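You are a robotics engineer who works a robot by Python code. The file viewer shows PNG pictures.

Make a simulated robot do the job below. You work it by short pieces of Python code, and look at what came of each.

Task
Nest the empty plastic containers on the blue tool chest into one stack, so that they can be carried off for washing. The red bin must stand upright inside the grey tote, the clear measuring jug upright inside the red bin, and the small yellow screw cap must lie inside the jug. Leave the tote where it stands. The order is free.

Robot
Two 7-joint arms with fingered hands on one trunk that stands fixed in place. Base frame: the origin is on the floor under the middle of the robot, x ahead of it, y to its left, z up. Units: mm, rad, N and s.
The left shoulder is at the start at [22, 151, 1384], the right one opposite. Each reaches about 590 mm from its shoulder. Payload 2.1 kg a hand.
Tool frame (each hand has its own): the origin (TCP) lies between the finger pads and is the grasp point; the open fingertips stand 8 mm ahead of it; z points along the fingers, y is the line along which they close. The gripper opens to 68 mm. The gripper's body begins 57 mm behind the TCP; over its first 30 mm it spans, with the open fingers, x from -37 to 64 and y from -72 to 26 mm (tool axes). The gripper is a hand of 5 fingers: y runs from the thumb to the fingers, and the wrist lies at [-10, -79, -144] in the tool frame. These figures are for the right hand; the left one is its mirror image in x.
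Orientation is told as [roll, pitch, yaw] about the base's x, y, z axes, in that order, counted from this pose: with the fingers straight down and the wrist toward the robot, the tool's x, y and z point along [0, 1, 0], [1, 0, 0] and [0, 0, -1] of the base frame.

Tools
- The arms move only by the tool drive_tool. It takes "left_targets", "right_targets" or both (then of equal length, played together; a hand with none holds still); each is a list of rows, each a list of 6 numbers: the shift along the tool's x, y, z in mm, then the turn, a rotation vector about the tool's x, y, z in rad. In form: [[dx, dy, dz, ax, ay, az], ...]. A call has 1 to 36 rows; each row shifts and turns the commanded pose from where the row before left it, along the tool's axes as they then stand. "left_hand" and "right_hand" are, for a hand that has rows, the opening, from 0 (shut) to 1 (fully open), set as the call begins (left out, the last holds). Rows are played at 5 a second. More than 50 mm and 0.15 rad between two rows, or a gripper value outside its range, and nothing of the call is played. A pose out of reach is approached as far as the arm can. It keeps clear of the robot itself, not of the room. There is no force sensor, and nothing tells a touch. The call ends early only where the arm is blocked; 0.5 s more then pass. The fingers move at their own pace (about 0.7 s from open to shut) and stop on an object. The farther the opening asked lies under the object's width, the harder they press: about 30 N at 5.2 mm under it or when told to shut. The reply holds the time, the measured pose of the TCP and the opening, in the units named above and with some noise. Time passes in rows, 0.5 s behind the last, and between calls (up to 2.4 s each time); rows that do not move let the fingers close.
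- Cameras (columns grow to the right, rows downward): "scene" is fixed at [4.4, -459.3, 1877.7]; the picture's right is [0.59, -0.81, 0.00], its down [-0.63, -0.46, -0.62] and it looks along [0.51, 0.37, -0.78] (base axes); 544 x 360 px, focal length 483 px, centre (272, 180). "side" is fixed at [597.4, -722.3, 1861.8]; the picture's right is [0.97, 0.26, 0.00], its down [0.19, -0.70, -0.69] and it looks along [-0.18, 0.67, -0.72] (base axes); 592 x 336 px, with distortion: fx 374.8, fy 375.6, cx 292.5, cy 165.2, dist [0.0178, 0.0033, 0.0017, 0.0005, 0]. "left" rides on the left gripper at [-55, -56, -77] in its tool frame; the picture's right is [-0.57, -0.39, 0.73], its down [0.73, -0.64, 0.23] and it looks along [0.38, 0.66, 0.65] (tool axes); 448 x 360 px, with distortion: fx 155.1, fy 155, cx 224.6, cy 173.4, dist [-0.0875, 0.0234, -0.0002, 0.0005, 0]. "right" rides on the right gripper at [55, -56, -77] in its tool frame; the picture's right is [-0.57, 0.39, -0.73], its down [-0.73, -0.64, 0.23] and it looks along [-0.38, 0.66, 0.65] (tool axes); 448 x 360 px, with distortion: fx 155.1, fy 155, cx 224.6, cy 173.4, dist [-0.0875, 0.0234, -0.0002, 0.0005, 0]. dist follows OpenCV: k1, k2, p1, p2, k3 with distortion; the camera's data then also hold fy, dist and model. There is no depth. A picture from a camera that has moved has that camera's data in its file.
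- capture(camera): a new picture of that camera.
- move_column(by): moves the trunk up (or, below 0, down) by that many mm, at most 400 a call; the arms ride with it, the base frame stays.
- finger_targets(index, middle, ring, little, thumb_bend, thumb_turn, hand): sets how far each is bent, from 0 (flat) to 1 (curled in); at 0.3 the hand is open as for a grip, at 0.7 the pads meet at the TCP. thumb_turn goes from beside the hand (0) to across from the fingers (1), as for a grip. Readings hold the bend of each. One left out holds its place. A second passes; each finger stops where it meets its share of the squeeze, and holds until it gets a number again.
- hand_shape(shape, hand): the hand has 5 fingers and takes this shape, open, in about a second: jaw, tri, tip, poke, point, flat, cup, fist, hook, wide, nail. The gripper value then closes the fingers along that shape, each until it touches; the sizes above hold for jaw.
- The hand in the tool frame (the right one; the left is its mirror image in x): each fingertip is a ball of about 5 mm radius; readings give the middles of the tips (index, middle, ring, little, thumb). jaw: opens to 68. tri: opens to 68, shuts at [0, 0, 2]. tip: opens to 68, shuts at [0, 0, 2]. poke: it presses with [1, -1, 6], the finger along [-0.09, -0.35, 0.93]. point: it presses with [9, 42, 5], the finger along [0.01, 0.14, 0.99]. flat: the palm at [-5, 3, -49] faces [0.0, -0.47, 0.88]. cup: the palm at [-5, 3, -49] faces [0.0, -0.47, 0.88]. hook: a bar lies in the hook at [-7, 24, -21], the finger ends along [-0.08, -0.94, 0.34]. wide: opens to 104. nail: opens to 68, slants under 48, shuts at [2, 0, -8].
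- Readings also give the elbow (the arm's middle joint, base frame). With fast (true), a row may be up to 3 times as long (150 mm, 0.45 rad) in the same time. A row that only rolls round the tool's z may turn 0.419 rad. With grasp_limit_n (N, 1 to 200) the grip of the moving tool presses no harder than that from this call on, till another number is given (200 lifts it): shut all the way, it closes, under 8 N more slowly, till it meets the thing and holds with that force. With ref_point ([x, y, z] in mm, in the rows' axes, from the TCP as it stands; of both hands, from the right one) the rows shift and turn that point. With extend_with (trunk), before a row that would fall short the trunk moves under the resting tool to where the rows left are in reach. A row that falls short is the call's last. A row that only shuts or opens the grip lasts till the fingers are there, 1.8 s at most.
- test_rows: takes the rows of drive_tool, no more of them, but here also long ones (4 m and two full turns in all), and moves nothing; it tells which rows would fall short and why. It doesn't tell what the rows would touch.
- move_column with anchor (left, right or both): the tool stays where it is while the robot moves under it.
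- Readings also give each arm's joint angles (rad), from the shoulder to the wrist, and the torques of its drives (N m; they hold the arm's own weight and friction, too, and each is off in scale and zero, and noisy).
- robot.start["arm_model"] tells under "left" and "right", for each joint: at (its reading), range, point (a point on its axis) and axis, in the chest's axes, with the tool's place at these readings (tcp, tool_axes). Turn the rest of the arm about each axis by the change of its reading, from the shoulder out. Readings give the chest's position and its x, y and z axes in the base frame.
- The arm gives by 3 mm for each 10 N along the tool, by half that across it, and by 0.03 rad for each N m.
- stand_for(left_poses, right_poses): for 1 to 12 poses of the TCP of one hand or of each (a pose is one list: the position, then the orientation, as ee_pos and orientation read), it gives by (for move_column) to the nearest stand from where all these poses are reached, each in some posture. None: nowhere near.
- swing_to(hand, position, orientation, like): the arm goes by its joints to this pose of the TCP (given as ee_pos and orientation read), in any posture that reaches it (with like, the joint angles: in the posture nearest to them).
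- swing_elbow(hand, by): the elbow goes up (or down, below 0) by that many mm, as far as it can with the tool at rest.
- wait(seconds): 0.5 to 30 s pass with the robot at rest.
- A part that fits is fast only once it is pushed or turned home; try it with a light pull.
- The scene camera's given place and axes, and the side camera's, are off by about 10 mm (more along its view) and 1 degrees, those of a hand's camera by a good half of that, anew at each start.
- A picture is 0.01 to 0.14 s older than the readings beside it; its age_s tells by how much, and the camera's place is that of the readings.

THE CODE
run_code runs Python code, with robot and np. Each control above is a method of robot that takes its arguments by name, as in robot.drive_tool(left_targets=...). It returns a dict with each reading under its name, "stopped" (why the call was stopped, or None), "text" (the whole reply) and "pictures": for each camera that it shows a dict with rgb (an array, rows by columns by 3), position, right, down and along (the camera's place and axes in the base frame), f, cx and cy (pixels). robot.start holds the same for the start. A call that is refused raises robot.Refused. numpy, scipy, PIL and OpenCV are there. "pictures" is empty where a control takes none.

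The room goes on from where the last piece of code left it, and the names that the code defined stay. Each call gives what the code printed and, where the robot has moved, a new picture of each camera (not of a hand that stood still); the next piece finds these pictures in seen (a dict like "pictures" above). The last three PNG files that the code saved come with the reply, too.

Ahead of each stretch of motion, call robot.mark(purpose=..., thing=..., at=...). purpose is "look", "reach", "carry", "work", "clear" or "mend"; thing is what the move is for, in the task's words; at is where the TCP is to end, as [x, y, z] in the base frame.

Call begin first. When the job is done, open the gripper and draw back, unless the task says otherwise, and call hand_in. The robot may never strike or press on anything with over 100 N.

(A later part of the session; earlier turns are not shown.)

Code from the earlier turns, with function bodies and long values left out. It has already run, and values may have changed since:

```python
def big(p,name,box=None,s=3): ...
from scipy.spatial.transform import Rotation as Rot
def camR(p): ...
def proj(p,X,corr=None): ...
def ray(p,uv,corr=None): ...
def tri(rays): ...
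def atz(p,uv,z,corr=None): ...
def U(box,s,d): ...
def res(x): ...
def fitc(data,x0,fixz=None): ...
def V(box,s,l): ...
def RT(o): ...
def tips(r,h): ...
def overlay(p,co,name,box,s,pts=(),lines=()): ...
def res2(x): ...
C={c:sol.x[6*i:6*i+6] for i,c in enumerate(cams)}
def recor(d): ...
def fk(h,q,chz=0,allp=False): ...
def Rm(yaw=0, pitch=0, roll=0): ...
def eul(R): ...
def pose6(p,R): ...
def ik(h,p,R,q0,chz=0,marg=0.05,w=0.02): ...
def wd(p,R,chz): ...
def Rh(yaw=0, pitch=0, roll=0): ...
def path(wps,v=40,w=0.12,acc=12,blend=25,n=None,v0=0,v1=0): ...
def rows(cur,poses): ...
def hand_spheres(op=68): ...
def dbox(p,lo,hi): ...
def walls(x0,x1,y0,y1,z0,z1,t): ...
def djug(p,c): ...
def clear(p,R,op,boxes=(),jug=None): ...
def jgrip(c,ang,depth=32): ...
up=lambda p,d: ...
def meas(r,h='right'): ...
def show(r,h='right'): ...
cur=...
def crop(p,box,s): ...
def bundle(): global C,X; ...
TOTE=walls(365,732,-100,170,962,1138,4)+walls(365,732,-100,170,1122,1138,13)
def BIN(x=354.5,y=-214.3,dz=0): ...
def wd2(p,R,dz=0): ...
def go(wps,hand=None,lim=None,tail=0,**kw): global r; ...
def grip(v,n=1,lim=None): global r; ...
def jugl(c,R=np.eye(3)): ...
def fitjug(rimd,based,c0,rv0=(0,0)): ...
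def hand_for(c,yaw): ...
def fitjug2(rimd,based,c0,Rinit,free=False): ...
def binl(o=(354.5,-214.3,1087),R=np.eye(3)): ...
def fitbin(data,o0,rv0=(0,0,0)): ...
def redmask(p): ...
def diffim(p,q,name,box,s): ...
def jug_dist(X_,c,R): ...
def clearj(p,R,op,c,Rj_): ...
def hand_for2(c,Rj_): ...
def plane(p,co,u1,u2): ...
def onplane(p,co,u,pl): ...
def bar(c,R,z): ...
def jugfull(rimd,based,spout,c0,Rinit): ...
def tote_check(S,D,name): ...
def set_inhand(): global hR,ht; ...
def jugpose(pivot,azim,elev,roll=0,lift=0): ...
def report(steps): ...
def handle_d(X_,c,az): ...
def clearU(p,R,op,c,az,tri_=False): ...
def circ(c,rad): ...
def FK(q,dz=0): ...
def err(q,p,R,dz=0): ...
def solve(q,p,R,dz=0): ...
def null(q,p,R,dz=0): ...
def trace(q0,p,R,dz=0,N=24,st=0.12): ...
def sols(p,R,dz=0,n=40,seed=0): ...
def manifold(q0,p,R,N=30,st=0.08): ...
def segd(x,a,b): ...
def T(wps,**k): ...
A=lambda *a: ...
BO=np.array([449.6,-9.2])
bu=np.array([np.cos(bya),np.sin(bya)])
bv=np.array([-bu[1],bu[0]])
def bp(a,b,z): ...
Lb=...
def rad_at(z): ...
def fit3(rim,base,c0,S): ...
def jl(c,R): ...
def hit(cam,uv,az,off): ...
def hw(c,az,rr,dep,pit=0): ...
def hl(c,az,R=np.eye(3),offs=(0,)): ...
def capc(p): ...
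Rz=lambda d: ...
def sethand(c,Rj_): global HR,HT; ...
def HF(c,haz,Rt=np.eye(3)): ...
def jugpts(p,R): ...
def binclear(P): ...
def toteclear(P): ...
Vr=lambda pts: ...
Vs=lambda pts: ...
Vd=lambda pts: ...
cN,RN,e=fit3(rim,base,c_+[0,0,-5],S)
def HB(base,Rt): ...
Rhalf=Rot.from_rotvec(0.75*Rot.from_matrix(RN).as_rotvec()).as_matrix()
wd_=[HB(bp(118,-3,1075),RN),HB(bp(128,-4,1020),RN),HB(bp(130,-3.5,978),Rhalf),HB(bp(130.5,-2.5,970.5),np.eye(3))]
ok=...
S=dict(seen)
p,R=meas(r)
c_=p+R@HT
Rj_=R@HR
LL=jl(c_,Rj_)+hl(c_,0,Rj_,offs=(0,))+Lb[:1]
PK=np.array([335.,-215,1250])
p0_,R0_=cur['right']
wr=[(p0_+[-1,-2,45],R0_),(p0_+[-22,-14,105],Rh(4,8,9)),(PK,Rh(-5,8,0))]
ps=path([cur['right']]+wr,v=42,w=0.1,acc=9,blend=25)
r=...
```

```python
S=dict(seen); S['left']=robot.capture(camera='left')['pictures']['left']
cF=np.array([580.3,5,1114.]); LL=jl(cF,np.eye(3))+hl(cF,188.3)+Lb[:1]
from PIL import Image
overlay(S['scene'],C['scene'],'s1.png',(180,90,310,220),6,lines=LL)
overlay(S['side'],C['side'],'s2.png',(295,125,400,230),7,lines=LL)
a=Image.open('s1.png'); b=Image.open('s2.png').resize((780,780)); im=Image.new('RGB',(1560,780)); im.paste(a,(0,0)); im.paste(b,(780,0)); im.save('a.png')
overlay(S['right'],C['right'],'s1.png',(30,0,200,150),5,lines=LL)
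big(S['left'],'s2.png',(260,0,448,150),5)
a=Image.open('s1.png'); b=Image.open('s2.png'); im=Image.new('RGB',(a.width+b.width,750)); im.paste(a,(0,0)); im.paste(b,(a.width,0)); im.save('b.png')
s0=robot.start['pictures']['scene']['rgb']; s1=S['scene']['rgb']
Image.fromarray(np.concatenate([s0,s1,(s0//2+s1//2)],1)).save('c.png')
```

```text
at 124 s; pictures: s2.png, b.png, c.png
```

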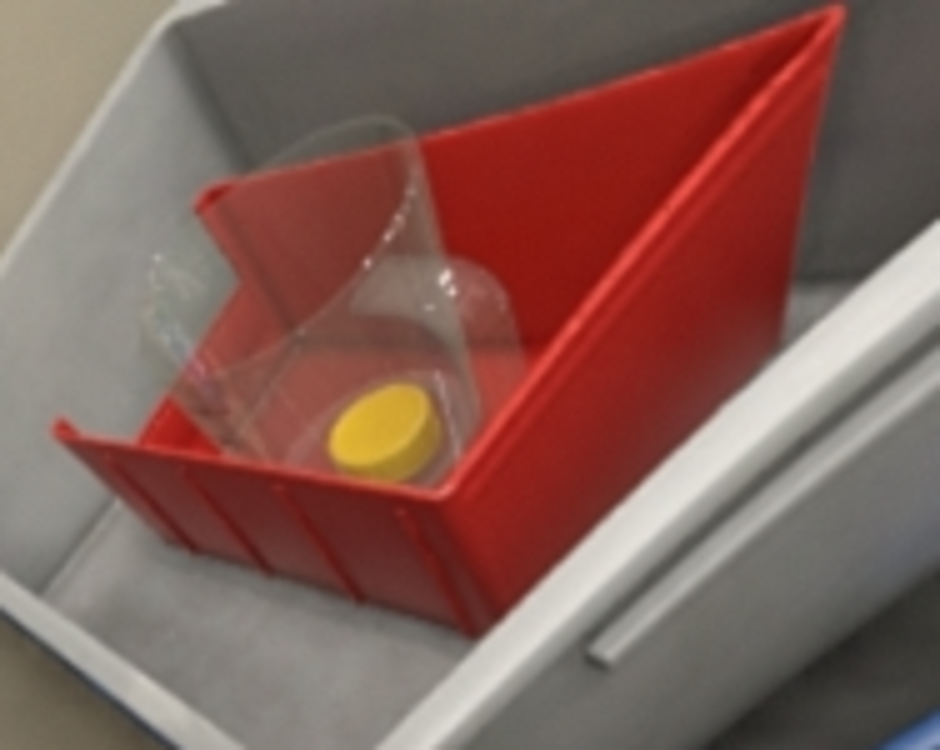

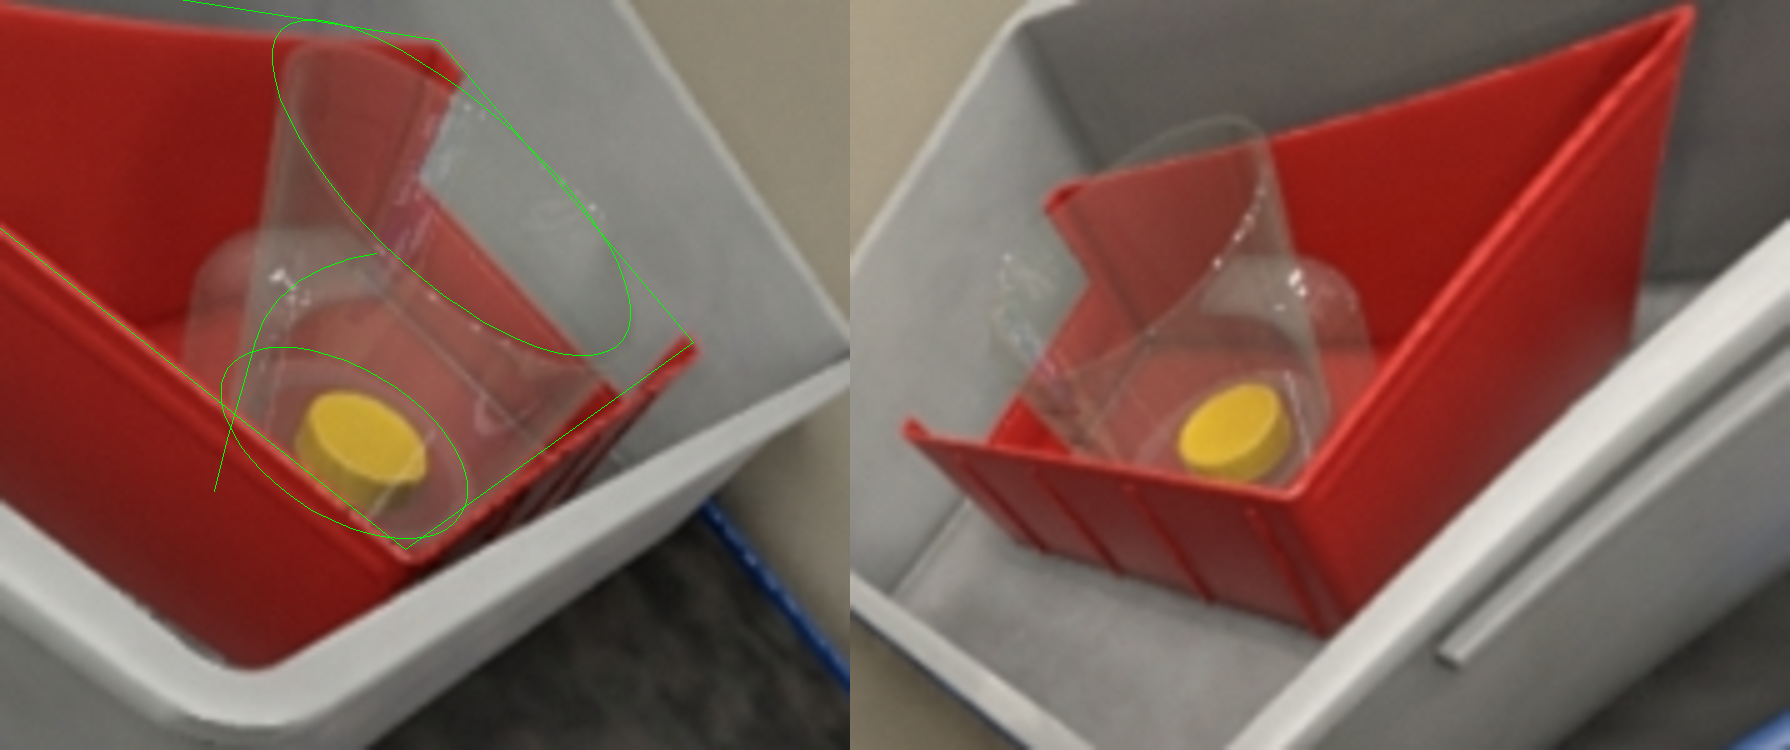

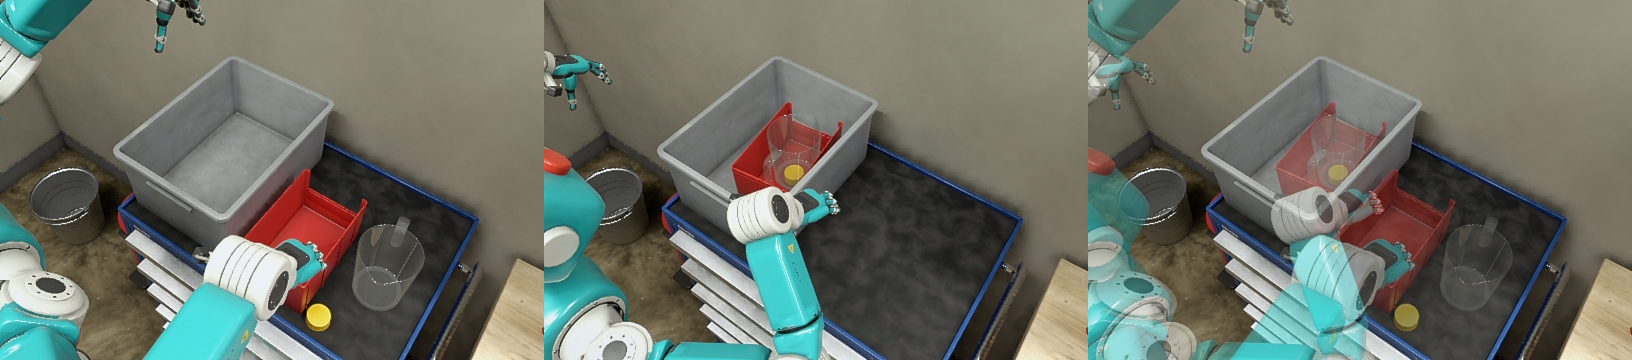

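View a.png

```text
The path a.png is not an absolute path, it should start with `/`. Maybe you meant /a.png?
```

```python
Image.open('a.png').save('d.png')
```

```text
at 124 s; pictures: d.png
```

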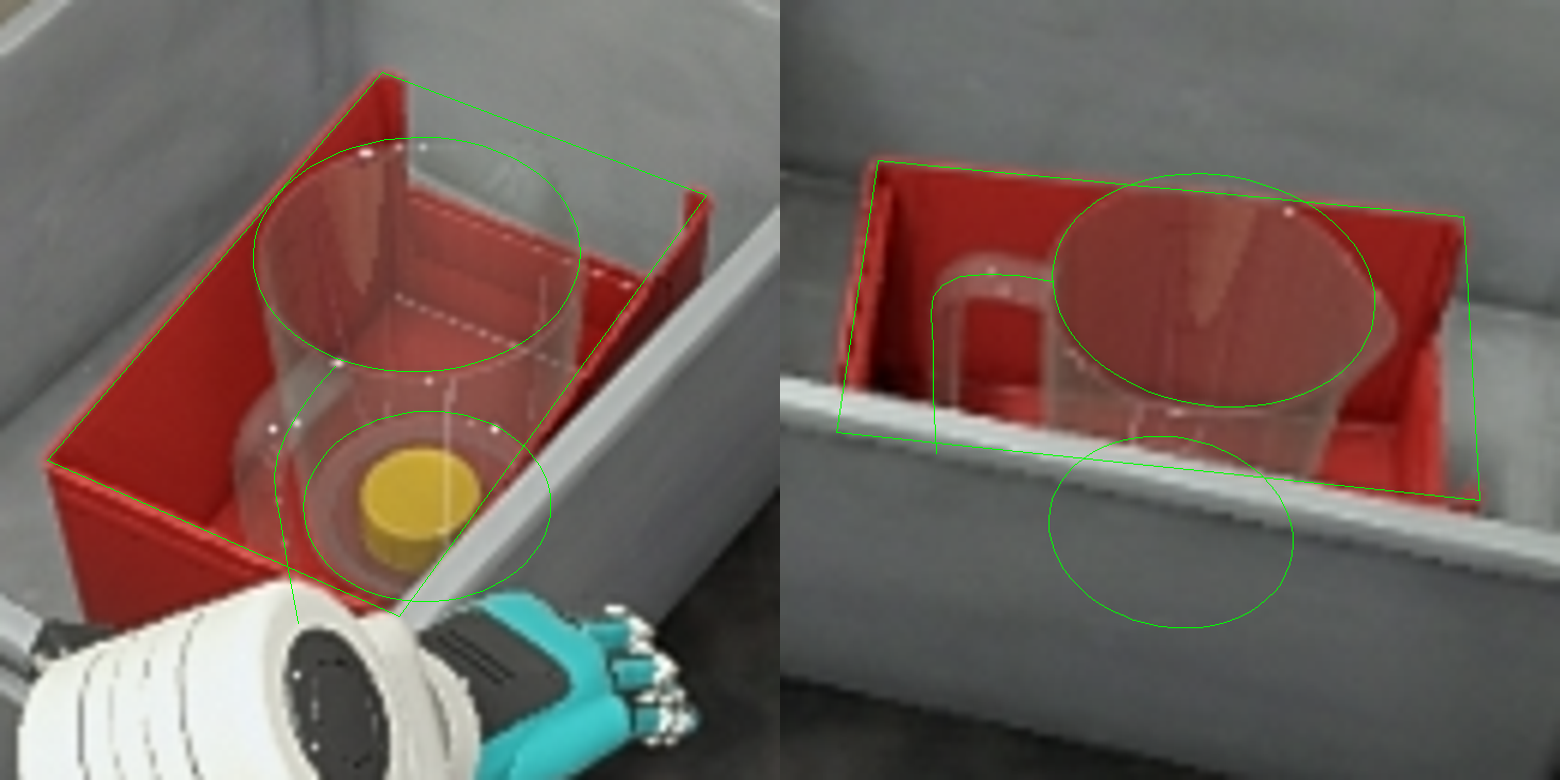

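Request:
hand_in()

```text
Handed in.
```

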